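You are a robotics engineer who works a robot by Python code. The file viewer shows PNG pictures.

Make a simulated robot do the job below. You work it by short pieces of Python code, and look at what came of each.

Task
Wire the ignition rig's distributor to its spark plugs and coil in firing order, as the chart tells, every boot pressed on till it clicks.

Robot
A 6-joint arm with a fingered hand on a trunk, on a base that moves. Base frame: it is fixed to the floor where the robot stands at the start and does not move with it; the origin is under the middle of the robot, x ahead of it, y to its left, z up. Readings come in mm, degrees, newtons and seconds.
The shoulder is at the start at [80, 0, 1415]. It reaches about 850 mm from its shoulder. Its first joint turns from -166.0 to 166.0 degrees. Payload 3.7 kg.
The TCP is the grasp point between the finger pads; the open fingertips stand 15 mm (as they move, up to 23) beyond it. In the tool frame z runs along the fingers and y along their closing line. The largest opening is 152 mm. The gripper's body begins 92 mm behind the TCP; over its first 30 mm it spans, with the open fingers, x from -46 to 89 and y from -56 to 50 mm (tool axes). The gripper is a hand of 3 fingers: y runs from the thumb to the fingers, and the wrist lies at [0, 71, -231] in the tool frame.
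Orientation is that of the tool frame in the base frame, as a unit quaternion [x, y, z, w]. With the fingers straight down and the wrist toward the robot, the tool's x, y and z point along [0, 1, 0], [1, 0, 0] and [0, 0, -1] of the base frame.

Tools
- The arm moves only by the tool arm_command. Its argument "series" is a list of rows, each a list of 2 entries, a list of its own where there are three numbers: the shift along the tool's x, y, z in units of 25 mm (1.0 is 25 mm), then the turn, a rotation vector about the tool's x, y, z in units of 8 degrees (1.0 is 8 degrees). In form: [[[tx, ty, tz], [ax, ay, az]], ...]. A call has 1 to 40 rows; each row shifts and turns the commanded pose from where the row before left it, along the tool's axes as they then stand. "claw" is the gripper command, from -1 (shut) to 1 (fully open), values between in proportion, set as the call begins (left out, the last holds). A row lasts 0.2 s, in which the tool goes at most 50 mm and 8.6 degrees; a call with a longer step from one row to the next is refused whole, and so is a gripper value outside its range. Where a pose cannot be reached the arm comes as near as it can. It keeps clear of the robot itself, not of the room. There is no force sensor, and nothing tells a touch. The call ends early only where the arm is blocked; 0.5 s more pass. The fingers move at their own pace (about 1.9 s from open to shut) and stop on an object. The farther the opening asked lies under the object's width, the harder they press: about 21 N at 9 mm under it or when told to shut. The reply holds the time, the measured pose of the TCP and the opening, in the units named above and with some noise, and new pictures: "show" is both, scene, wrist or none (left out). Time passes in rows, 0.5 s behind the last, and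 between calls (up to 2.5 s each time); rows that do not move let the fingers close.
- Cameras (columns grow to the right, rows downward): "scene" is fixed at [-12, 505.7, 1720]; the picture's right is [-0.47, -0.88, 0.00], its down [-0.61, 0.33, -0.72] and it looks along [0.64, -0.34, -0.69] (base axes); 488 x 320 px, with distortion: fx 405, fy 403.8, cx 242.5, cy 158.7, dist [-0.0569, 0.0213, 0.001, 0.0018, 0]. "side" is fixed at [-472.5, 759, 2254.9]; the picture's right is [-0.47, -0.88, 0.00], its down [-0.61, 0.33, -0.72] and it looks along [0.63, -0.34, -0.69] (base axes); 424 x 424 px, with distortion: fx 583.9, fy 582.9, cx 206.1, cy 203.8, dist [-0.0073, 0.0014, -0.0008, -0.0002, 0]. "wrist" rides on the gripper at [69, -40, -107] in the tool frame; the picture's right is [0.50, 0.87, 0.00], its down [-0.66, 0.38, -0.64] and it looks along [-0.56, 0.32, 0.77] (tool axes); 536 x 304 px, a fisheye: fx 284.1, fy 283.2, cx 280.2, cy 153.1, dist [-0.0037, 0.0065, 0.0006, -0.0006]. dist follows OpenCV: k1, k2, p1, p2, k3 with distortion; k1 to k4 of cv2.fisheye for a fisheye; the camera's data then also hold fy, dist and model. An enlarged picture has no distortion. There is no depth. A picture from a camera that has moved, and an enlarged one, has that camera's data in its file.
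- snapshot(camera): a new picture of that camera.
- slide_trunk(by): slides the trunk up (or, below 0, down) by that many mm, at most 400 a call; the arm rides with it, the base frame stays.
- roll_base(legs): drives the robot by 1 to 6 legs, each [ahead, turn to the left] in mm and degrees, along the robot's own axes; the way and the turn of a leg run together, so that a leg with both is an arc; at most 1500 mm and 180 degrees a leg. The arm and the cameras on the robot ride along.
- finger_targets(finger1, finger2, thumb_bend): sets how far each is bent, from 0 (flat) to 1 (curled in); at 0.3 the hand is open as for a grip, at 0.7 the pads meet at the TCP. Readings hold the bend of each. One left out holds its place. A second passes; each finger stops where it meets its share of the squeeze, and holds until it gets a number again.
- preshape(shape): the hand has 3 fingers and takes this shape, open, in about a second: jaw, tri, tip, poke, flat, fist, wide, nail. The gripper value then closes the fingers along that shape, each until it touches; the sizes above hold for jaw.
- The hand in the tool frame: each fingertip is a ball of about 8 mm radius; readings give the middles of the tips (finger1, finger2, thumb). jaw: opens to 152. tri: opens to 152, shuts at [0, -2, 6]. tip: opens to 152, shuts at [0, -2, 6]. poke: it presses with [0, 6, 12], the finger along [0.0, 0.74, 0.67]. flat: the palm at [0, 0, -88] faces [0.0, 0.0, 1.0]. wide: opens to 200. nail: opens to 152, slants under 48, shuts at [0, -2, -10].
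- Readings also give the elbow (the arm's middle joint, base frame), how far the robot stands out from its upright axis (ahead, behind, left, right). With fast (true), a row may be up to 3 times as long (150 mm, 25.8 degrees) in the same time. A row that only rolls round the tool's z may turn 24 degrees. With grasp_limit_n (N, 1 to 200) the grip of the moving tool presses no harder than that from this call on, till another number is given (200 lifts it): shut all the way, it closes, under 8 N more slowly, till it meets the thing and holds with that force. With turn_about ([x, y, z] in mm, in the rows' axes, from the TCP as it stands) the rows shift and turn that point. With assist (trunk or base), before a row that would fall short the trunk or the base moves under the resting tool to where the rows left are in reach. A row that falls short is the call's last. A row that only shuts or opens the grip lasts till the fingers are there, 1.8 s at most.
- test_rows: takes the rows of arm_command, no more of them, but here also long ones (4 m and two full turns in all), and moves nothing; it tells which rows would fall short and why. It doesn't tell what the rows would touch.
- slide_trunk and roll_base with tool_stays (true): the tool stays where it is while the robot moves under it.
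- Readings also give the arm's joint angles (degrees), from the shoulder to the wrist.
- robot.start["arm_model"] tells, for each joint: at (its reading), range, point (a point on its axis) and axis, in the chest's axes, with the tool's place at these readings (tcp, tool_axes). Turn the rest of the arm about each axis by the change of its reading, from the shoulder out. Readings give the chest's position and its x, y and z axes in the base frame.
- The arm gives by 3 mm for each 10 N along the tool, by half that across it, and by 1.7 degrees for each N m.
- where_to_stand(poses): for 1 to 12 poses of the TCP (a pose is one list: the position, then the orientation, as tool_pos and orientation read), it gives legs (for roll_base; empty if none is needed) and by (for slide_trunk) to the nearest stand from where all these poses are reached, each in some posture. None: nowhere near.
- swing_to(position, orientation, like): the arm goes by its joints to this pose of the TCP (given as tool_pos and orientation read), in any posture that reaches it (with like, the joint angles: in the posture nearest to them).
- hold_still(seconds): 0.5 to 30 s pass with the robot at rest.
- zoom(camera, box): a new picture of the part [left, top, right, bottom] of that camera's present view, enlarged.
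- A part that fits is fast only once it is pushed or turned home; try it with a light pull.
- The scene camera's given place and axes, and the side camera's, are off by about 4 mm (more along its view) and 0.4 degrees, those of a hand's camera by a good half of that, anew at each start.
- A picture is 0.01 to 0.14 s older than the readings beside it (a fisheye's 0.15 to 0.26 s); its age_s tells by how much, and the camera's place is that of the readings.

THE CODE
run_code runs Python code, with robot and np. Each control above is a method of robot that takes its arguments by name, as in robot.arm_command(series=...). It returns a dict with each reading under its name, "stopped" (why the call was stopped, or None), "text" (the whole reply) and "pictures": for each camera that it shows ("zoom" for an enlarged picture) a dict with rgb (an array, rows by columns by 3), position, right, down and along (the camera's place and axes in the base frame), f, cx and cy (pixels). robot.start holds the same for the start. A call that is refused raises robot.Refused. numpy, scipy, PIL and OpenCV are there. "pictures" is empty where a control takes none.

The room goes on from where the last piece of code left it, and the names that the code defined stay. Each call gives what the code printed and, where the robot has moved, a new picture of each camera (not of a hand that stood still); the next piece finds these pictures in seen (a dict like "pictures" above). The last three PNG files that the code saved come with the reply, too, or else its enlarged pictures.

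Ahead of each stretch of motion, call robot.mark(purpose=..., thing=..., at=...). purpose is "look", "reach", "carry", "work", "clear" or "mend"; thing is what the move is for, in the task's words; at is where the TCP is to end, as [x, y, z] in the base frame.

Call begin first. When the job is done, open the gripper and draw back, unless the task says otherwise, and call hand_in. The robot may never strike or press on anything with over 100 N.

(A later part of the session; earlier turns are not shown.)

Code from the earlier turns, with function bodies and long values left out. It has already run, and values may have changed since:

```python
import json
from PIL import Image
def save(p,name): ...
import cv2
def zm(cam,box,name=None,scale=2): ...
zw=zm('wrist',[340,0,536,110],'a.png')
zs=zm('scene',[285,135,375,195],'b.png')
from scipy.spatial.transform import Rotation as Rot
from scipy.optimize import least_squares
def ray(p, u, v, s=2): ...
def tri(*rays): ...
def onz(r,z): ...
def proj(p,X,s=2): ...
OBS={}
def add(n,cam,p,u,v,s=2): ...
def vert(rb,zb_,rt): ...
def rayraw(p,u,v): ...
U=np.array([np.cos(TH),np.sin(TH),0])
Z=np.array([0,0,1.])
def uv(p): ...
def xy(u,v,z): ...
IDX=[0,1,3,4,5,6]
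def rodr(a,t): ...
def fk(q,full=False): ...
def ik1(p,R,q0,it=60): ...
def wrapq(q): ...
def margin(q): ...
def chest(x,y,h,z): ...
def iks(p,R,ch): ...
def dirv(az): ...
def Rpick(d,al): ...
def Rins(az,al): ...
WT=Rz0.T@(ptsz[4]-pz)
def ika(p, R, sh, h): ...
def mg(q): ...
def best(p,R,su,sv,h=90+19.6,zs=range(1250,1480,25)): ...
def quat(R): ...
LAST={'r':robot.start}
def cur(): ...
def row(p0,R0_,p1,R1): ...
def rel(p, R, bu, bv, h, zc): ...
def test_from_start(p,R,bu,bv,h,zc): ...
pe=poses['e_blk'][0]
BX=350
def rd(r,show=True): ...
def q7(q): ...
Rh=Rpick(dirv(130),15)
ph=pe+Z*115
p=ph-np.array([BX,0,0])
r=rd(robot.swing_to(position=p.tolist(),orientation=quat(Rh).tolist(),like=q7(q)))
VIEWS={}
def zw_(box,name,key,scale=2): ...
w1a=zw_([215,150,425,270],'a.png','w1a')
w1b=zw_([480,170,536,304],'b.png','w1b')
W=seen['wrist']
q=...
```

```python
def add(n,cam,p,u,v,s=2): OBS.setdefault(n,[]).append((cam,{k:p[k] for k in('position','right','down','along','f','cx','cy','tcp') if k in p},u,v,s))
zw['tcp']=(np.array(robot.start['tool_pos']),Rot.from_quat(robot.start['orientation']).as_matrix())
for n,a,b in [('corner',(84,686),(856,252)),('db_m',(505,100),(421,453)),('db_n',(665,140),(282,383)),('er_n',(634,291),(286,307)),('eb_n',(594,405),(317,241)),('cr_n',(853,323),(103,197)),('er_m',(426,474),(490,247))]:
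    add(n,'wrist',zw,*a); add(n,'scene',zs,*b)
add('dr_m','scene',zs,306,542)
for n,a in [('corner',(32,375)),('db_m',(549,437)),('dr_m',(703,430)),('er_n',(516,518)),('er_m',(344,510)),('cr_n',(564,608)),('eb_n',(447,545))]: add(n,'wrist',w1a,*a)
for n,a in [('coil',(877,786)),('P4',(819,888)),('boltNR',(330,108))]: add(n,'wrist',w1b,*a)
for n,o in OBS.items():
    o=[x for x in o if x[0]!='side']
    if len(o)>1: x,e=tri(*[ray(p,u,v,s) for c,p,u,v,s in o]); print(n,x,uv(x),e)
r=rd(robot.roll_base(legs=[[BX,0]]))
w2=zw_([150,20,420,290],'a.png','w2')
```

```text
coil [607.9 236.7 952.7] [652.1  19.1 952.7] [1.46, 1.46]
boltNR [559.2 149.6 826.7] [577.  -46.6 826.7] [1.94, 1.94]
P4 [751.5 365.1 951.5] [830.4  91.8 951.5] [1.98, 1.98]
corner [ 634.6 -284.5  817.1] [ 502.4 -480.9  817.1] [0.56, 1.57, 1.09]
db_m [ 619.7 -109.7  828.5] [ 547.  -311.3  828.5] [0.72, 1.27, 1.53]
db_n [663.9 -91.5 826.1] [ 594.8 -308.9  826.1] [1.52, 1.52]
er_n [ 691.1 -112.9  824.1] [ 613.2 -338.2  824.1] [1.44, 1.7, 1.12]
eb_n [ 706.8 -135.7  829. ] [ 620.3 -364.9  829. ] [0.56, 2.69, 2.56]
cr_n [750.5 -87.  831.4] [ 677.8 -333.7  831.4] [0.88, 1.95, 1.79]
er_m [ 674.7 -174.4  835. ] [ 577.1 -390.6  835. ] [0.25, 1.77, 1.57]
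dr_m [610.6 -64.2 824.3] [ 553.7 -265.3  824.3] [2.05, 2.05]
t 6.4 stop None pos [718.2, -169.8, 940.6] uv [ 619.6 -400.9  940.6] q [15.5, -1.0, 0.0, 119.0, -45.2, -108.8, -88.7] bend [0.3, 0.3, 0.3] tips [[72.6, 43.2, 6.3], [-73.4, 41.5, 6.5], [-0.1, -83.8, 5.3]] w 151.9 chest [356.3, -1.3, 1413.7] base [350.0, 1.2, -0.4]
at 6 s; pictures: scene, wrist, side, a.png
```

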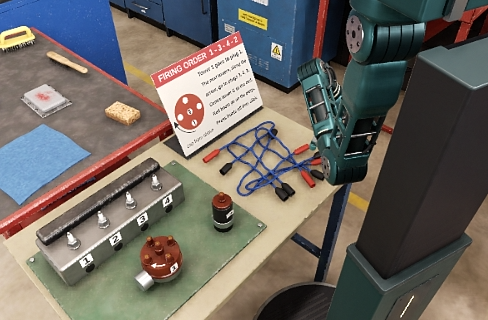

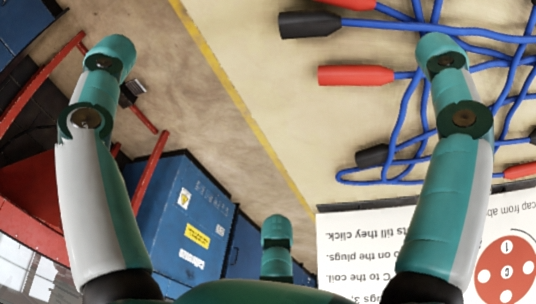

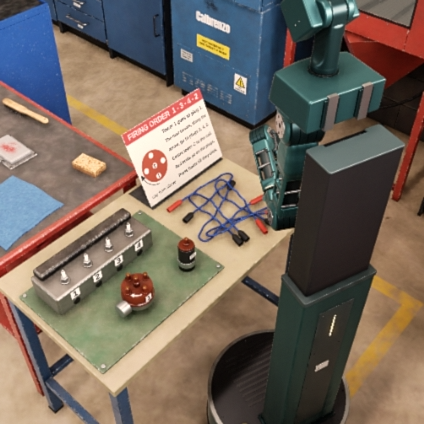

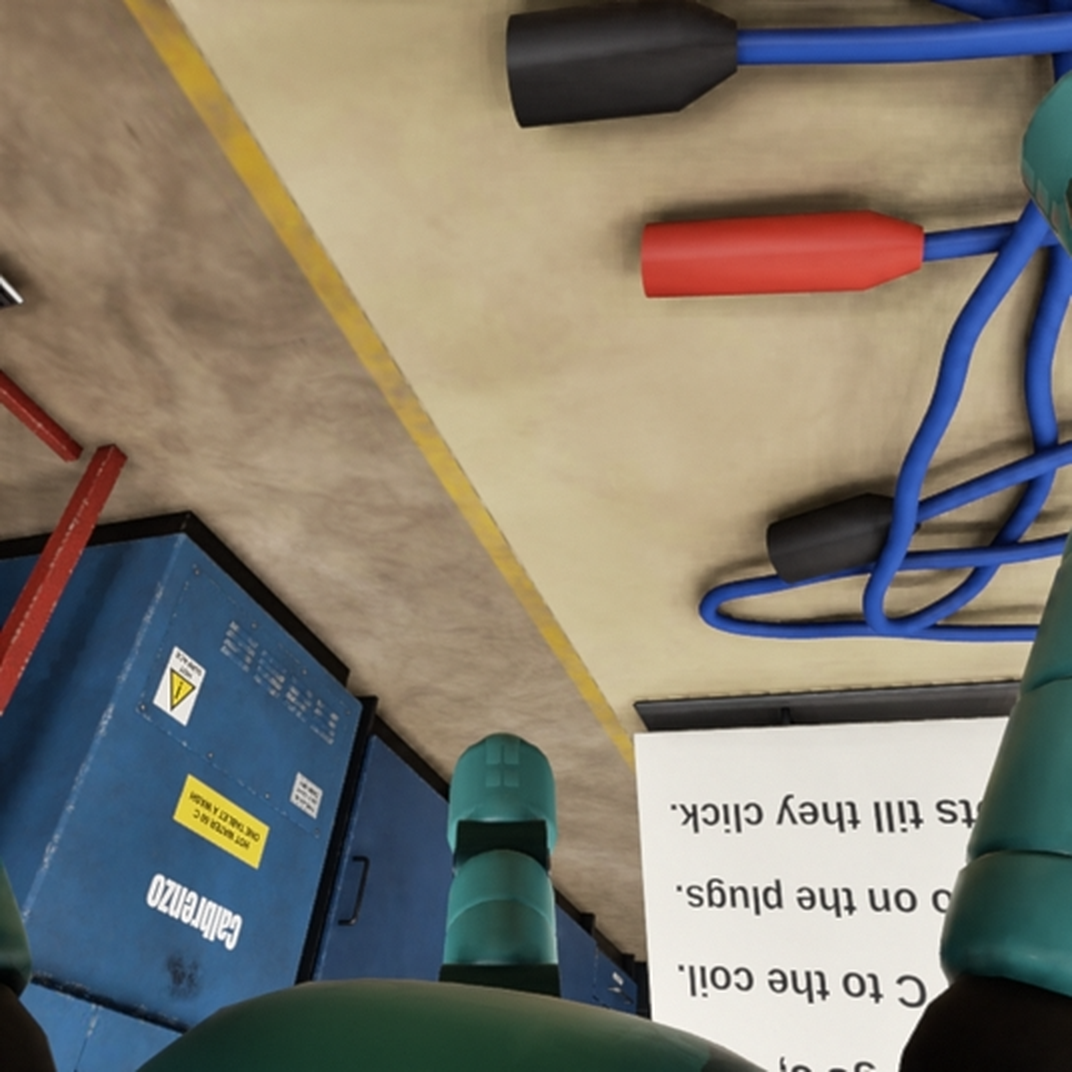

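```python
w2b=zw_([255,0,405,100],'a.png','w2b')
def stand(r=None):
    r=r or LAST['r']; C=np.array(r['chest axes']).T; return np.array(r['chest position'])+C@np.array([80,0,0.]),np.degrees(np.arctan2(C[1,0],C[0,0]))
def qnow(): return np.array(LAST['r']['joint angles'])[IDX]
def test_joint(qs,n=8):
    c=np.array(LAST['r']['chest position']); C=rodr(Z,np.radians(stand()[1])); rows=[]; pa,Ra=cur(); q0=qnow()
    for q1 in qs:
        for t in np.linspace(0,1,n+1)[1:]:
            pb,Rb=fk(q0+(np.array(q1)-q0)*t); pb=c+C@pb; Rb=C@Rb; rows.append(row(pa,Ra,pb,Rb)); pa,Ra=pb,Rb
        q0=np.array(q1,float)
    return robot.test_rows(series=rows)['text'].split('\n')[0]
print(test_joint([[131,19,91,-42,-99,-87]],12))
print(test_joint([[131,19,91,-42,-99,-87],[150,19,91,-42,-99,-87]],12))
print(test_joint([[131,19,91,-42,-99,-87],[126,35,45,-35,-105,-15]],12))
Sd=seen['side']
for zz in (1400,1450,1500): print(zz,[(onz(rayraw(Sd,*q),zz)[:2]-np.array([356,-1])).round() for q in [(305,151),(378,124),(405,144),(332,176)]])
```

```text
would fall short: row 12 (row 12: the arm would meet the robot's body; short by 5.0 mm and 1.0 degrees; no clear posture reaches the last pose from here; it does with the base -100.0 mm ahead and 0.0 to the left; it does with the tool turned by [11.0, 9.0, -4.0] degrees about the base axes; with assist the robot looks for a place from which the rows are in reach)
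would fall short: row 12, 13, 14, 15, 16, 17, 18, 19, 20, 21, 22, 23, 24 (row 12: the arm would meet the robot's body; short by 5.0 mm and 1.0 degrees; no clear posture reaches the last pose from here; with assist the robot looks for a place from which the rows are in reach)
would fall short: row 12, 13 (row 12: the arm would meet the robot's body; short by 5.0 mm and 1.0 degrees; another posture of the arm reaches the last pose; with assist the robot looks for a place from which the rows are in reach)
1400 [array([-2., 53.]), array([  -0., -167.]), array([ -92., -171.]), array([-103.,   51.])]
1450 [array([-50.,  94.]), array([ -49., -113.]), array([-135., -116.]), array([-145.,   93.])]
1500 [array([-99., 135.]), array([-97., -59.]), array([-179.,  -62.]), array([-188.,  134.])]
at 6 s; pictures: scene, wrist, side, a.png
```

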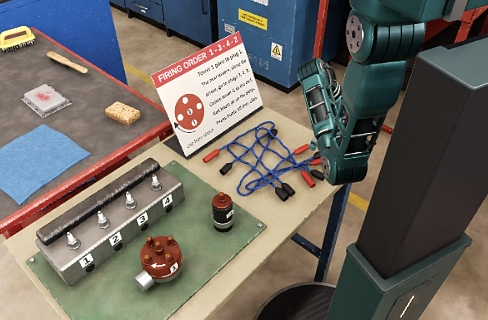

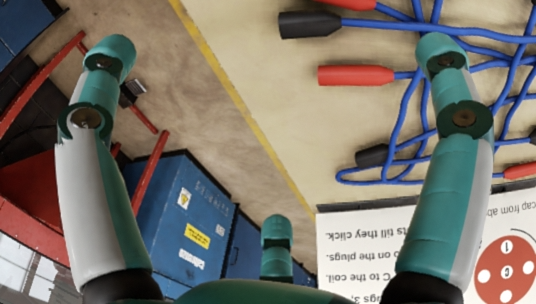

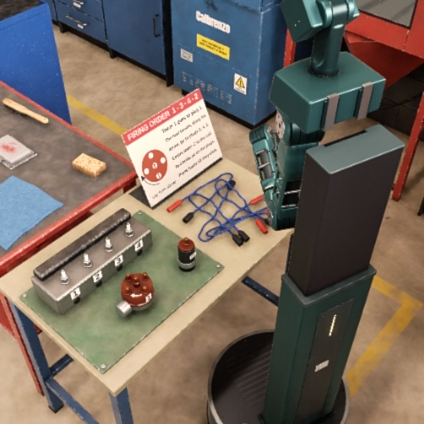

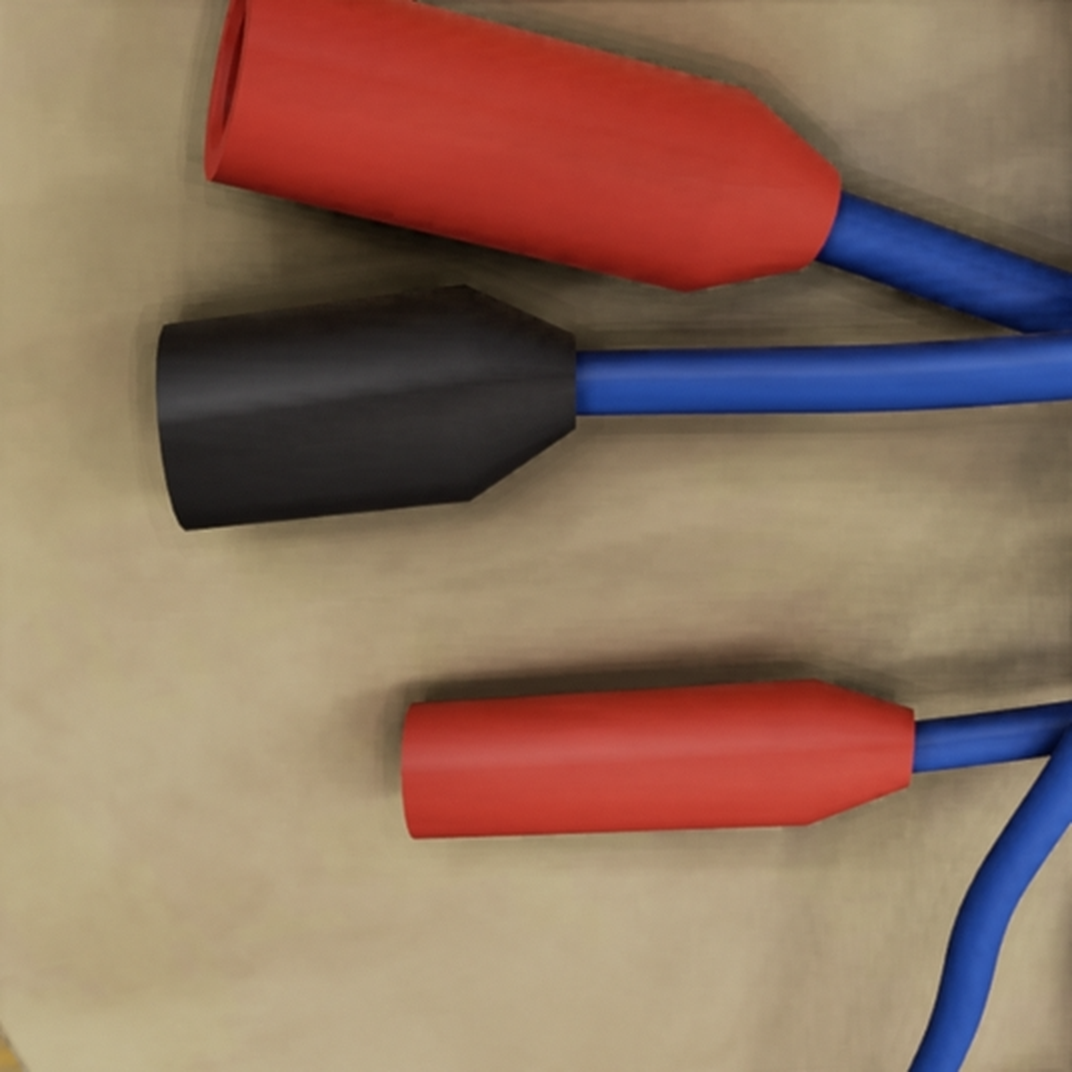

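```python
add('eb_n','wrist',w2b,577,382); add('cr_n','wrist',w2b,913,747); add('er_n','wrist',w2b,830,226); add('er_m','wrist',w2b,226,78)
r=rd(robot.roll_base(legs=[[0,100]],tool_stays=True))
r=rd(robot.finger_targets(finger1=0.67,finger2=0.67,thumb_bend=0.52))
w3=zw_([150,60,410,304],'a.png','w3')
z=zm('scene',[285,75,366,165],'b.png')
z=zm('side',[235,130,306,215],'c.png')
```

```text
t 20.6 stop None pos [711.6, -180.2, 940.9] uv [ 609.9 -408.5  940.9] q [123.0, 17.6, 0.0, 94.3, -42.3, -99.9, -89.5] bend [0.3, 0.3, 0.3] tips [[72.6, 43.2, 6.3], [-73.4, 41.5, 6.5], [-0.1, -83.8, 5.3]] w 151.9 chest [355.6, -0.9, 1413.4] base [356.3, -3.6, 97.8]
t 21.9 stop None pos [711.5, -180.5, 941.0] uv [ 609.7 -408.7  941. ] q [123.0, 17.6, 0.0, 94.3, -42.3, -99.9, -89.5] bend [0.56, 0.56, 0.52] tips [[27.5, 16.2, 9.9], [-28.2, 16.5, 9.9], [-0.3, -53.9, 9.8]] w 60.5 chest [355.6, -0.9, 1413.4] base [356.3, -3.6, 97.8]
at 22 s; pictures: scene, wrist, side, a.png, b.png, c.png
```

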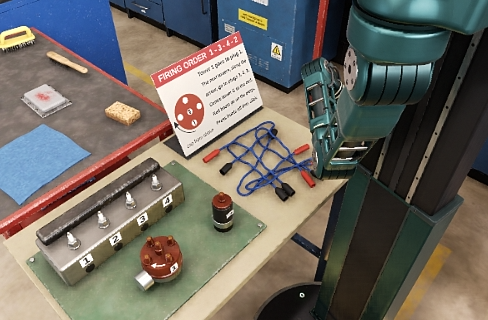

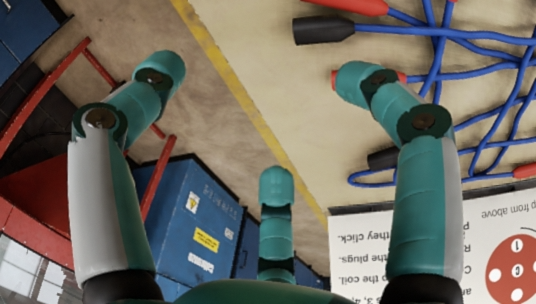

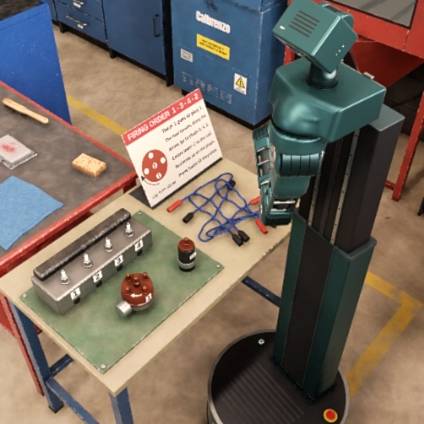

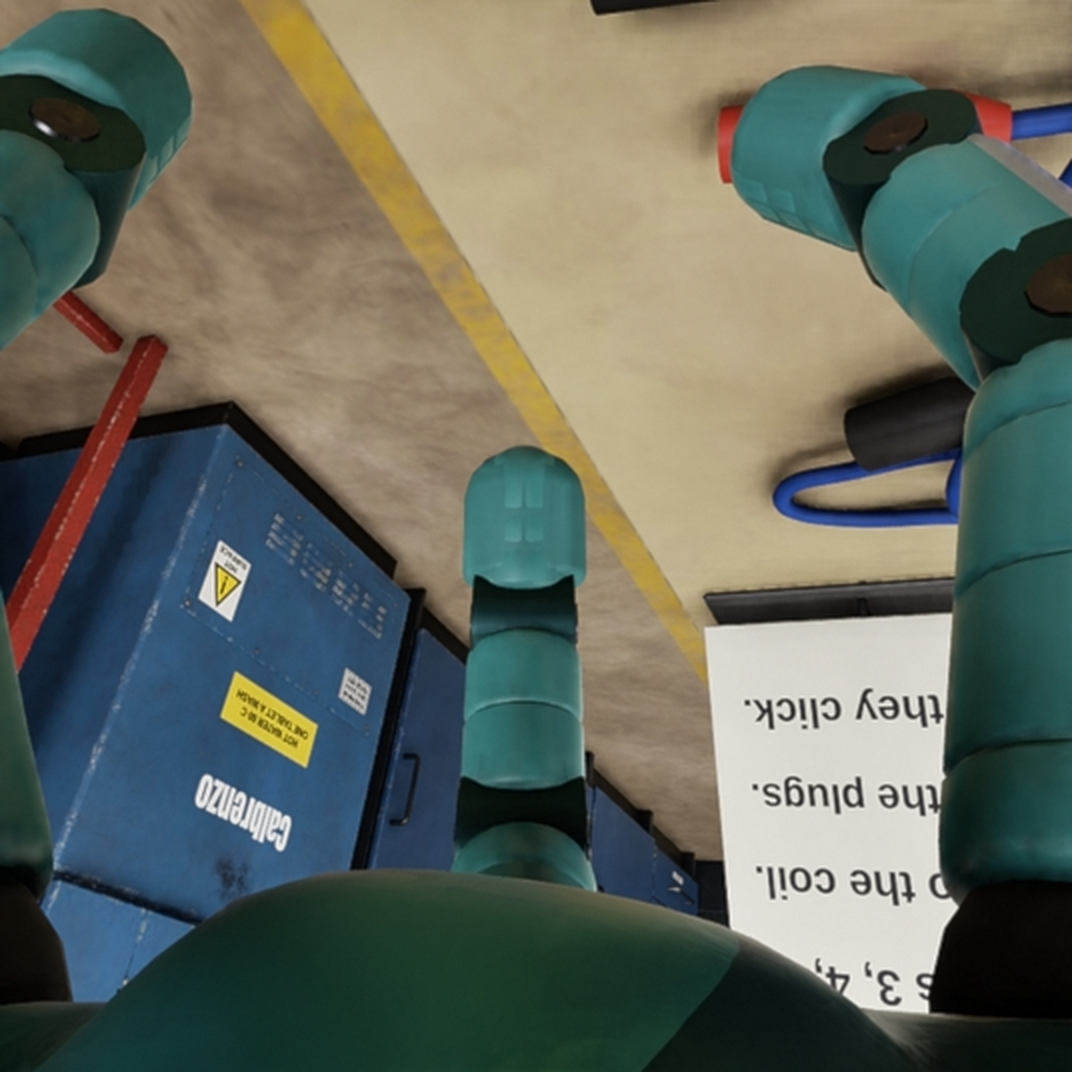

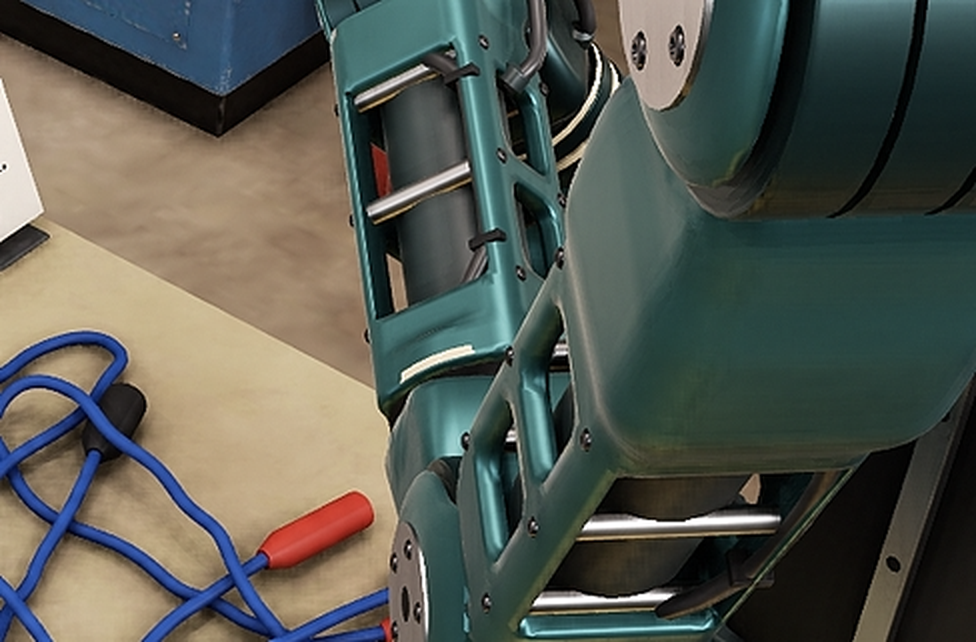

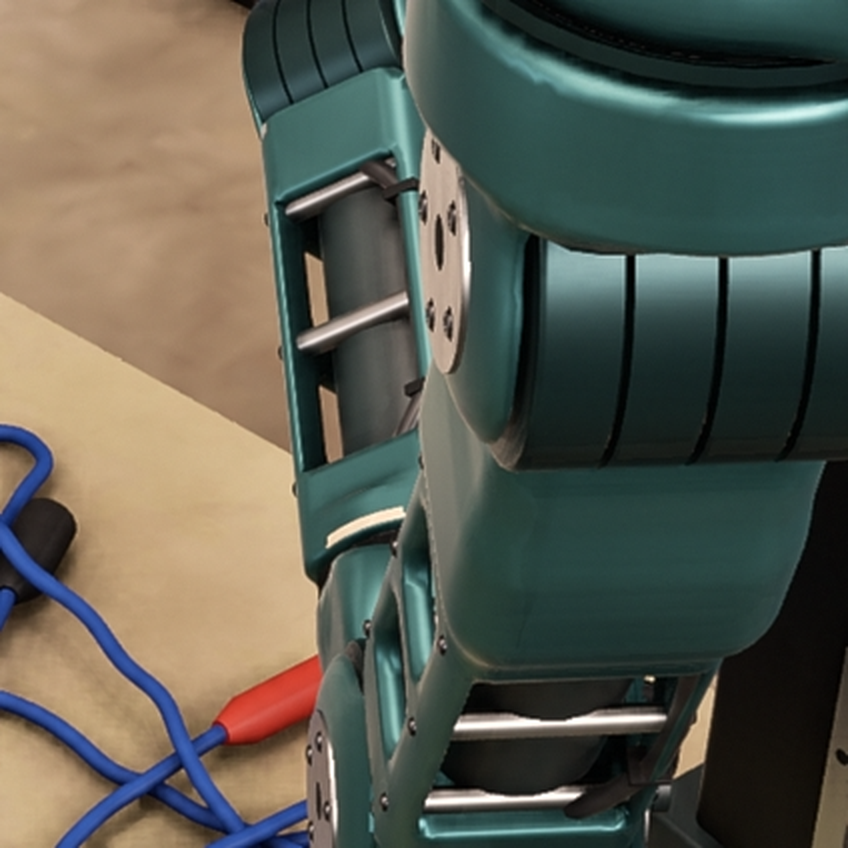

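```python
r=robot.snapshot(camera='wrist'); print(r.keys()); print(r['text'])
```

```text
dict_keys(['stopped', 'text', 'taken', 'pictures'])
taken
at 22 s; pictures: none, as the robot has not moved
```

```python
r=robot.test_rows(series=[[[0,0,0],[0,0,0]]]); print(r)
p,R=cur()
import re
def tips_now():
    t=robot.test_rows(series=[[[0,0,0],[0,0,0]]])['text']; T=np.array(json.loads(t[t.index('[['):t.index(']]')+2])); p,R=cur(); return (T-p)@R
print(tips_now())
```

```text
{'stopped': None, 'text': 'every row is in reach\nfingertips at the last pose, as now bent (base frame): [[700.0, -154.0, 924.0], [745.0, -183.0, 938.0], [685.0, -227.0, 931.0]]', 'every row is in reach': '', 'fingertips at the last pose, as now bent (base frame)': [[700.0, -154.0, 924.0], [745.0, -183.0, 938.0], [685.0, -227.0, 931.0]], 'pictures': {}}
[[ 27.5  16.2  10.4]
 [-27.9  15.9  10.4]
 [  0.  -53.5  10.4]]
at 22 s; pictures: scene, wrist, side
```

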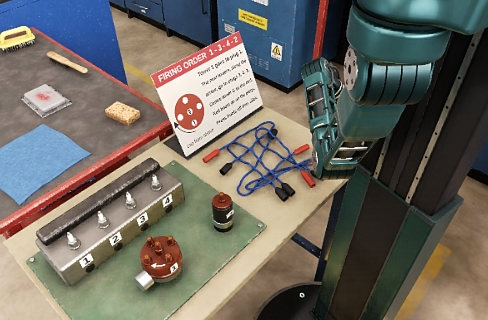

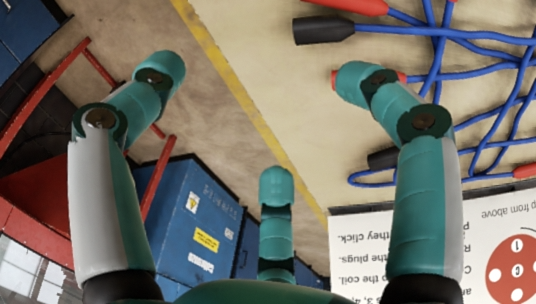

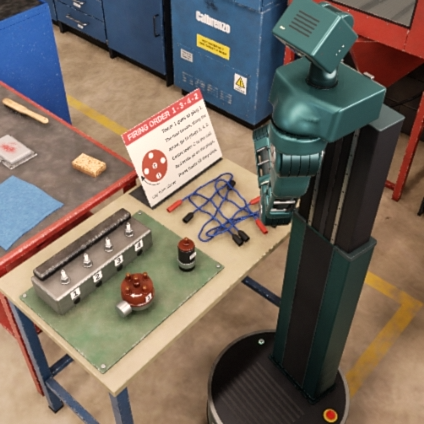

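```python
add('cr_n','wrist',w3,1012,122)
CAL={'wrist':np.zeros(6),'scene':np.zeros(6),'side':np.zeros(6)}
def camR(p): 
    M=np.stack([p['right'],p['down'],p['along']],1).astype(float); u_,_,vt=np.linalg.svd(M); return u_@vt
def corr(cam,p,c=None,e=None):
    c=CAL[cam] if c is None else c
    if e is not None: c=c+e
    M=camR(p); M2=M@Rot.from_rotvec(np.radians(c[3:])).as_matrix()
    o=dict(p); o['position']=np.array(p['position'],float)+M@c[:3]; o['right'],o['down'],o['along']=M2.T; return o
PTS={}
def bundle(verbose=True,sig={}):
    names=[n for n,o in OBS.items() if len({tuple(np.round(x[1]['position']/15)) for x in o})>1]
    vk=sorted({tuple(x[1]['position']) for n in names for x in OBS[n] if x[0]=='wrist'}); cams=['wrist','scene','side']
    X0=[PTS[n] if n in PTS else tri(*[ray(p,u,v,s) for c,p,u,v,s in OBS[n]])[0] for n in names]
    def res(x,det=False):
        cal={c:x[6*i:6*i+6] for i,c in enumerate(cams)}; E=x[18:18+6*len(vk)].reshape(-1,6); X=x[18+6*len(vk):].reshape(-1,3)
        out=[cal['wrist']/np.array([2,2,3,.25,.25,.25]),cal['scene']/np.array([4,4,7,.4,.4,.4]),cal['side']/np.array([4,4,7,.4,.4,.4]),(E/np.array([.35,.35,.35,.08,.08,.08])).ravel()]; D={}
        for n,Xn in zip(names,X):
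            for c,p,u,v,s in OBS[n]:
                o,d=ray(corr(c,p,cal[c],E[vk.index(tuple(p['position']))] if c=='wrist' else None),u,v,s)
                e=(Xn-o)-d*((Xn-o)@d); L=(Xn-o)@d
                out.append(e/np.hypot(sig.get(n,0.7 if '_' in n else 0.15),L*1.2/(p['f']*s))); D.setdefault(n,[]).append(round(float(np.linalg.norm(e)),1))
        return D if det else np.concatenate(out)
    x0=np.r_[np.concatenate([CAL[c] for c in cams]),np.zeros(6*len(vk)),np.ravel(X0)]
    s=least_squares(res,x0,loss='soft_l1',f_scale=2,x_scale='jac',max_nfev=25)
    for i,c in enumerate(cams): CAL[c]=s.x[6*i:6*i+6]
    sd=np.sqrt(np.diag(np.linalg.inv(s.jac.T@s.jac)))
    D=res(s.x,True)
    for n,Xn,e in zip(names,s.x[18+6*len(vk):].reshape(-1,3),sd[18+6*len(vk):].reshape(-1,3)):
        PTS[n]=Xn
        if verbose is True or (verbose and n in verbose): print(n,Xn,'uv',uv(Xn),'sd',e,D[n])
    print({c:CAL[c].round(2).tolist() for c in cams},'sd wrist',sd[:6].round(2).tolist())
import time; t=time.time(); bundle(sig={'corner':1.5,'boltNR':.8,'boltFR':.8}); print(time.time()-t)
```

```text
T1 [517.3 422.4 934.5] uv [629.  224.4 934.5] sd [4.7 2.7 6.9] [0.1, 0.1]
T3 [537.8 467.1 934.9] uv [663.3 259.6 934.9] sd [4.8 2.6 6.7] [0.0, 0.0]
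T4 [581.9 446.2 935.6] uv [697.9 225.1 935.6] sd [5.  2.6 6.7] [0.1, 0.1]
T2 [560.7 401.5 936. ] uv [662.9 190.2 936. ] sd [5.  2.7 6.9] [0.1, 0.1]
TC [549.1 434.4 950.7] uv [663.  225.  950.7] sd [4.9 2.7 6.8] [0.1, 0.1]
coil [611.4 241.5 955.2] uv [657.   22.4 955.2] sd [1.8 1.7 2.9] [0.2, 0.2, 0.3]
boltNR [563.  154.5 828.2] uv [582.2 -43.3 828.2] sd [1.8 1.7 3. ] [0.0, 0.1, 0.2]
P1 [669.1 610.8 955.9] uv [835.2 351.  955.9] sd [6.  2.7 7. ] [0.0, 0.0]
P2 [696.7 531.  956.9] uv [834.4 266.5 956.9] sd [6.3 2.7 7.2] [0.0, 0.1]
P3 [723.7 451.4 959.1] uv [833.2 182.5 959.1] sd [7.6 2.9 8.3] [0.2, 0.1]
P4 [755.8 370.4 954.5] uv [836.2  95.4 954.5] sd [2.4 2.1 3.3] [0.3, 0.2, 0.4]
boltFR [902.  276.4 828.8] uv [942.4 -42.2 828.8] sd [20.   6.4 20.2] [0.4, 0.3]
corner [ 641.5 -283.8  814.2] uv [ 509.2 -482.5  814.2] sd [2.6 1.7 3.7] [0.9, 0.5, 0.3]
db_m [ 625.6 -106.8  827.2] uv [ 553.5 -310.5  827.2] sd [1.7 1.2 2.9] [0.5, 0.7, 0.4]
db_n [670.  -89.2 826.1] uv [ 601.2 -308.8  826.1] sd [1.9 1.4 3.1] [0.5, 0.4]
er_n [ 698.2 -109.8  822.7] uv [ 620.9 -337.7  822.7] sd [1.8 1.3 3. ] [0.4, 1.0, 0.9, 0.8]
eb_n [ 713.7 -133.2  827.5] uv [ 627.7 -364.9  827.5] sd [1.9 1.2 3.1] [0.2, 0.9, 1.0, 0.3]
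cr_n [757.  -84.1 830.4] uv [ 684.9 -333.1  830.4] sd [1.9 1.3 3.1] [0.6, 0.4, 0.2, 0.4, 1.6]
er_m [ 682.1 -172.4  833. ] uv [ 584.8 -391.2  833. ] sd [1.8 1.1 3. ] [0.9, 0.1, 0.5, 0.5]
dr_m [616.1 -60.4 823.9] uv [ 560.1 -263.6  823.9] sd [1.9 1.4 3. ] [0.2, 0.2]
{'wrist': [2.96, 0.62, -0.34, -0.02, 0.11, 0.19], 'scene': [-2.52, -1.16, -2.85, 0.16, -0.17, 0.17], 'side': [0.92, 1.36, -1.0, 0.1, 0.04, 0.07]} sd wrist [1.4, 1.64, 2.2, 0.17, 0.16, 0.16]
8.757386922836304
at 22 s; pictures: none, as the robot has not moved
```

```python
f2=zw_([231,145,321,235],'a.png','f2')
f1=zw_([320,40,410,130],'b.png','f1')
f3=zw_([110,35,200,125],'c.png','f3')
TT=np.array(LAST['r']['fingertips']); p,R=cur()
for z,t in zip((f1,f2,f3),TT): print(proj(corr('wrist',z),p+R@t), 'px/mm',2*z['f']/((p+R@t-z['position'])@z['along']))
```

```text
[146.6 711.7] px/mm 21.633178702401892
[540.9 298.3] px/mm 20.20306947822432
[803.3 590.2] px/mm 19.682508720462323
at 22 s; pictures: a.png, b.png, c.png
```

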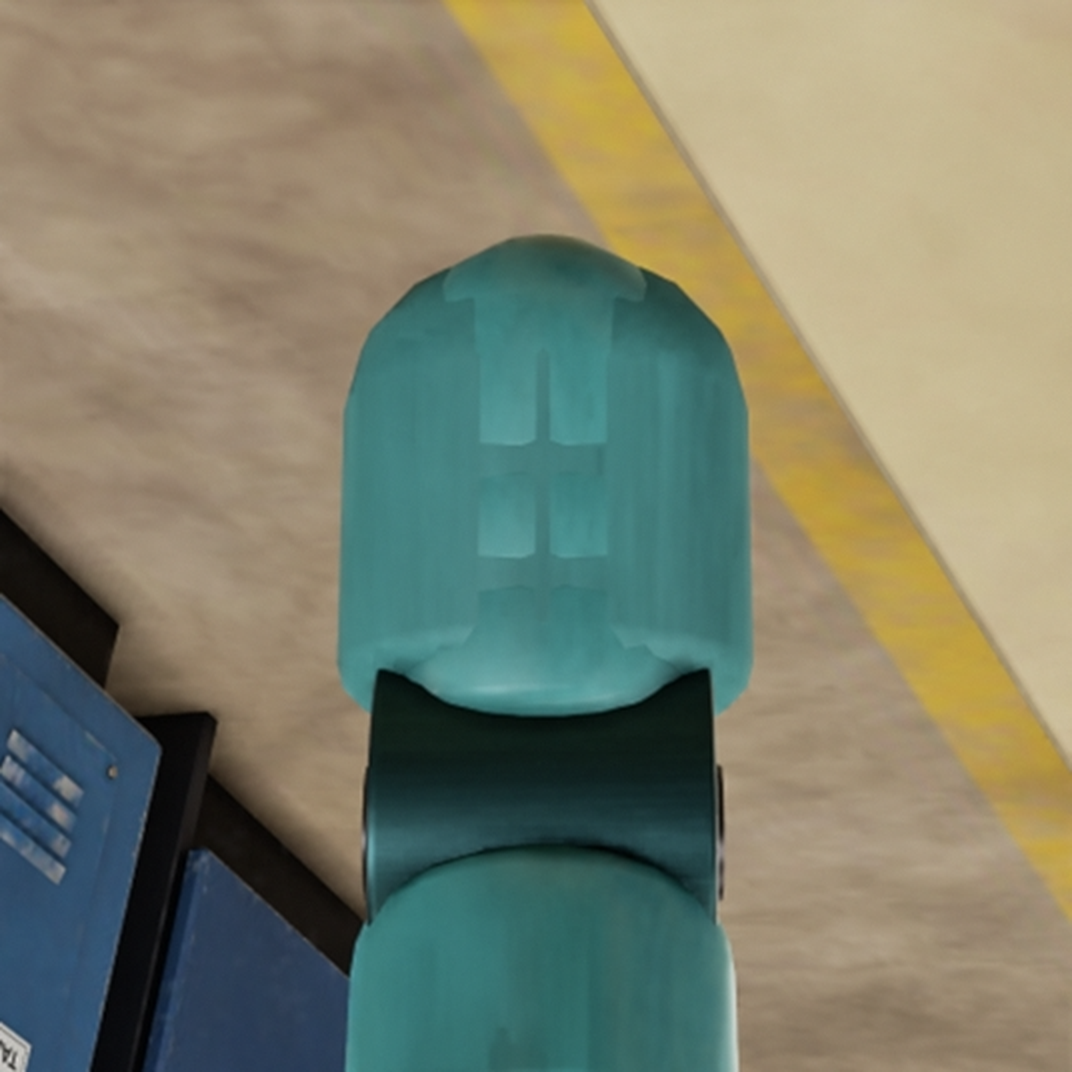

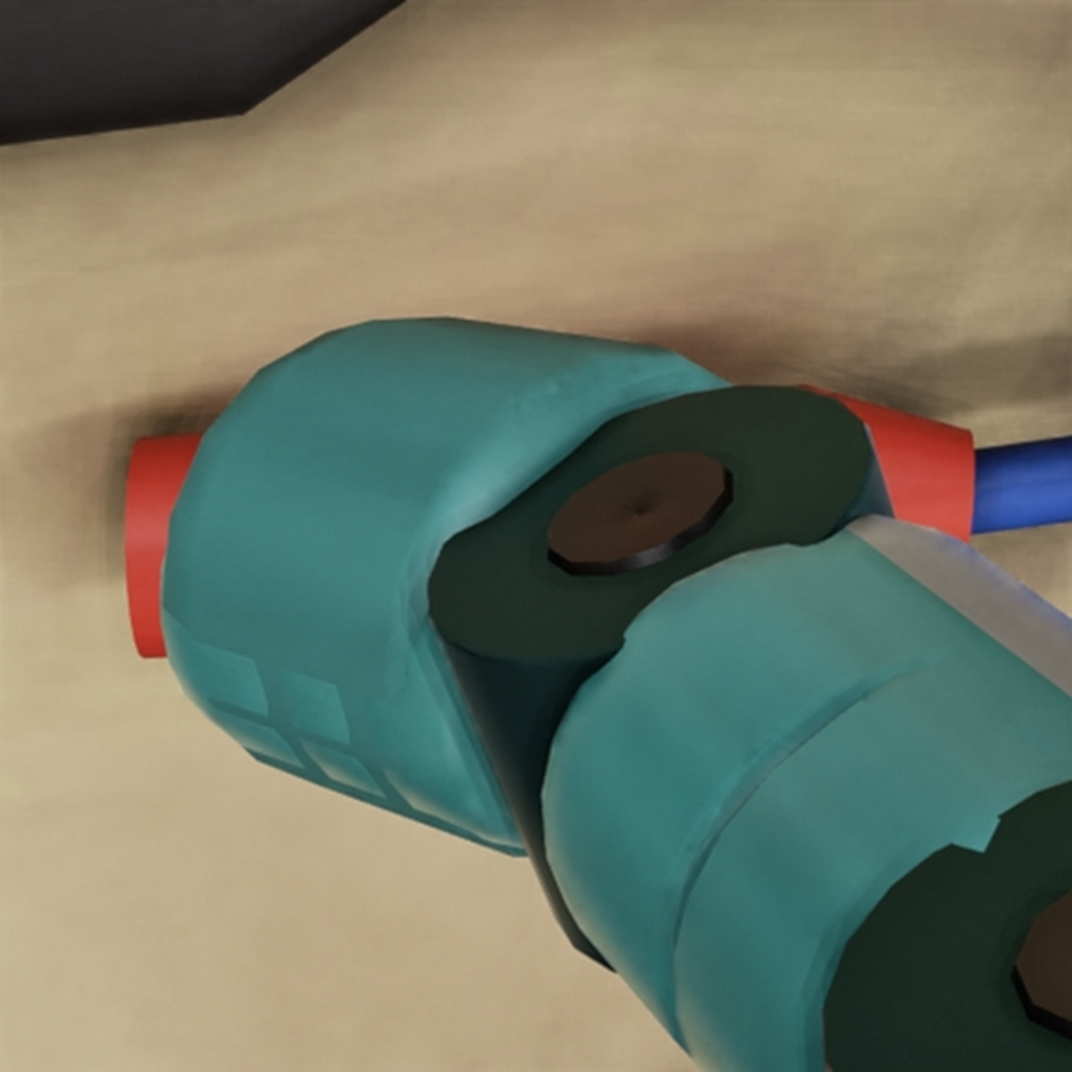

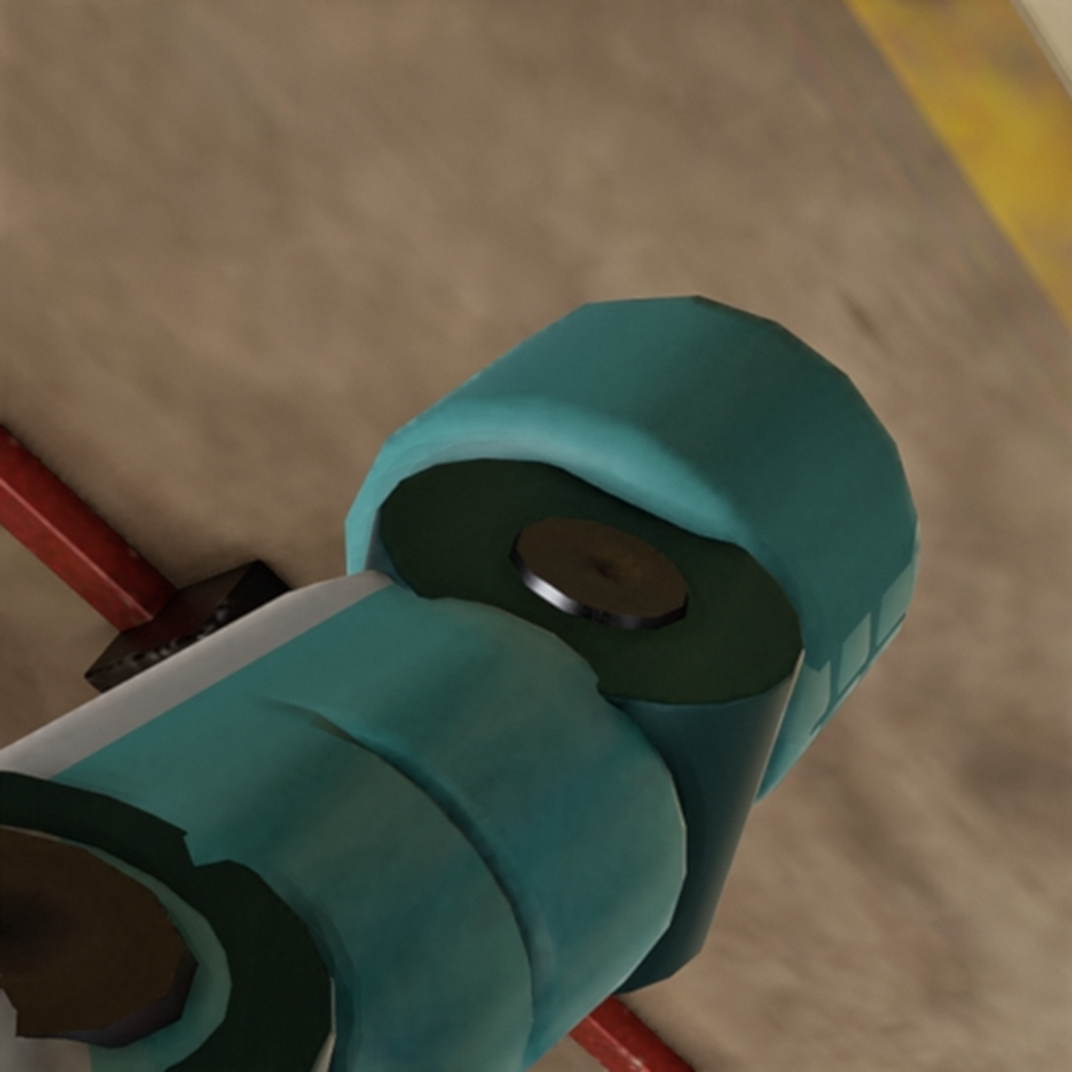

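```python
from scipy.spatial import ConvexHull
from scipy.ndimage import map_coordinates, gaussian_filter
DIM={'k':[11.5,33.,47.,4.6],'r':[9.,50.,64.,4.8]}
def basis(d):
    a=np.cross(d,[0.3,0.5,0.81]); a/=np.linalg.norm(a); return a,np.cross(d,a)
ANG=np.linspace(0,2*np.pi,72,endpoint=False)
def bootpts(m,d,dim):
    a,b=basis(d); c=np.outer(np.cos(ANG),a)+np.outer(np.sin(ANG),b)
    return np.vstack([m+dim[0]*c,m+d*dim[1]+dim[0]*c,m+d*dim[2]+dim[3]*c])
def hull(p,m,d,dim):
    q=proj(p,bootpts(m,d,dim),1); h=ConvexHull(q); return q[h.vertices],h.equations
def classes(rgb,kind):
    im=gaussian_filter(np.asarray(rgb,float),(0.7,0.7,0)); r,g,b=im[...,0],im[...,1],im[...,2]; mx=im.max(2); mn=im.min(2)
    teal=((g-r)>0.22*mx)&((b-r)>0.14*mx)&(b<g*1.25)&(mx>14)
    if kind=='r': ins=((r-g)>0.48*r)&(r>70)
    else: ins=(mx<105)&((mx-mn)<0.2*mx+5)&~teal
    return im,ins,teal
def edges(p,kind,m,d,dim,rng):
    im,ins,teal=p['_cl'][kind]; P,eq=hull(p,m,d,dim); Q=np.vstack([P,P[:1]]); L=np.r_[0,np.cumsum(np.linalg.norm(np.diff(Q,axis=0),axis=1))]
    s=np.linspace(0,L[-1],140,endpoint=False); X=np.stack([np.interp(s,L,Q[:,0]),np.interp(s,L,Q[:,1])],1)
    N=eq[np.argmax(X@eq[:,:2].T+eq[:,2],1),:2]; t=np.arange(-rng-5,rng+5.01,0.5); out=[]; H,W=ins.shape
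    for x,n in zip(X,N):
        q=x+np.outer(t,n); ok=(q[:,0]>1)&(q[:,1]>1)&(q[:,0]<W-2)&(q[:,1]<H-2)
        if ok.sum()<22: continue
        q=q[ok]; tt=t[ok]; qi=np.round(q).astype(int); a=ins[qi[:,1],qi[:,0]]; tl=teal[qi[:,1],qi[:,0]]
        c=[i for i in range(10,len(tt)-10) if a[i] and not a[i+1] and a[i-8:i].mean()>0.85 and a[i+1:i+9].mean()<0.2]
        if not c: continue
        i=min(c,key=lambda i:abs(tt[i]))
        if tl[i+1:i+10].mean()>0.3: continue
        pr=np.stack([map_coordinates(im[...,k],[q[i-6:i+8,1],q[i-6:i+8,0]],order=1) for k in range(3)],1)
        g=np.linalg.norm(np.diff(pr,axis=0),axis=1); j=int(np.argmax(g)); w=g[max(j-2,0):j+3]**2; jj=np.arange(len(g))[max(j-2,0):j+3]
        if g[j]<2: continue
        out.append(x+n*(tt[i-6]+0.5*((w@jj)/w.sum()+0.5)))
    return np.array(out).reshape(-1,2)
def fitboot(views,kind,m,d,fitdim=False,zprior=None,rngs=(25,12,6,3),draw=None,prior=None):
    dim=np.array(DIM[kind]); d=np.array(d,float)/np.linalg.norm(d); m=np.array(m,float); m0,d0=m.copy(),d.copy()
    for p in views: p['_cl']={kind:classes(p['rgb'],kind)}
    for rng in rngs:
        E=[edges(p,kind,m,d,dim,rng) for p in views]; a,b=basis(d)
        def un(x):
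            dd=d+a*x[3]/30+b*x[4]/30; dd/=np.linalg.norm(dd); return m+x[:3]+(d-dd)*dim[2]/2,dd,(dim+x[5:9] if fitdim else dim)
        def res(x):
            mm,dd,di=un(x); o=[]
            for p,e in zip(views,E):
                if len(e): eq=hull(p,mm,dd,di)[1]; o.append((e@eq[:,:2].T+eq[:,2]).max(1)/p.get('sig',1.0))
            if zprior is not None: o.append([(mm[2]+dd[2]*di[2]/2-zprior[0])/zprior[1]*3,dd[2]/zprior[2]*3])
            if prior is not None: o.append((mm+dd*di[2]/2-m0-d0*di[2]/2)/prior[0]); o.append((dd-d0)/prior[1])
            o.append(x*0.02); return np.concatenate(o)
        s=least_squares(res,np.zeros(9 if fitdim else 5),loss='cauchy',f_scale=max(0.7,rng/6),diff_step=None,max_nfev=40); m,d,dim=un(s.x)
    rr=s.fun[:sum(len(e) for e in E)]
    info=dict(n=[len(e) for e in E],med=round(float(np.median(np.abs(rr))),2) if len(rr) else None,dim=dim)
    if draw:
        for p,e,nm in zip(views,E,draw):
            im=cv2.resize(np.asarray(p['rgb']).astype(np.uint8),None,fx=2,fy=2,interpolation=cv2.INTER_CUBIC)
            cv2.polylines(im,[np.round((hull(p,m,d,dim)[0]*2+0.5)*8).astype(np.int32)],True,(0,255,0),1,cv2.LINE_AA,3)
            for x in e: cv2.circle(im,tuple(np.round(x*2+0.5).astype(int).tolist()),2,(255,255,0),-1)
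            Image.fromarray(im).save(nm)
    return m,d,info
def azel(d): q=uv(d); return round(float(np.degrees(np.arctan2(q[1],q[0]))),1),round(float(np.degrees(np.arcsin(q[2]))),1)
vs=[corr('wrist',w2b),corr('scene',zs)]
m0=onz(ray(vs[0],172,427),826); d0=PTS['eb_n']-m0
mE,dE,info=fitboot(vs,'k',m0,d0,fitdim=True,draw=['a.png','b.png']); print(uv(mE),azel(dE),info)
vs=[corr('wrist',w2b),corr('scene',zs),corr('wrist',w1a)]
m0=onz(ray(vs[0],408,770),828); m,d,info=fitboot(vs,'r',m0,PTS['cr_n']-m0,fitdim=True,draw=['c.png']); print(uv(m),azel(d),info)
m,d,info=fitboot(vs,'r',PTS['er_m'],PTS['er_n']-PTS['er_m'],fitdim=True); print(uv(m),azel(d),info); mER,dER=m,d
```

```text
[ 621.  -411.5  824.6] (79.6, 0.5) {'n': [93, 113], 'med': 0.1, 'dim': array([11.3, 34.4, 46.7,  4.8])}
[ 677.2 -397.2  823.9] (81.8, 5.5) {'n': [140, 127, 139], 'med': 0.35, 'dim': array([ 9.2, 52.7, 64.8,  4.8])}
[ 585.4 -391.4  832.8] (55.4, -10.2) {'n': [117, 139, 131], 'med': 0.31, 'dim': array([ 9.2, 52.7, 64.8,  4.8])}
at 22 s; pictures: a.png, b.png, c.png
```

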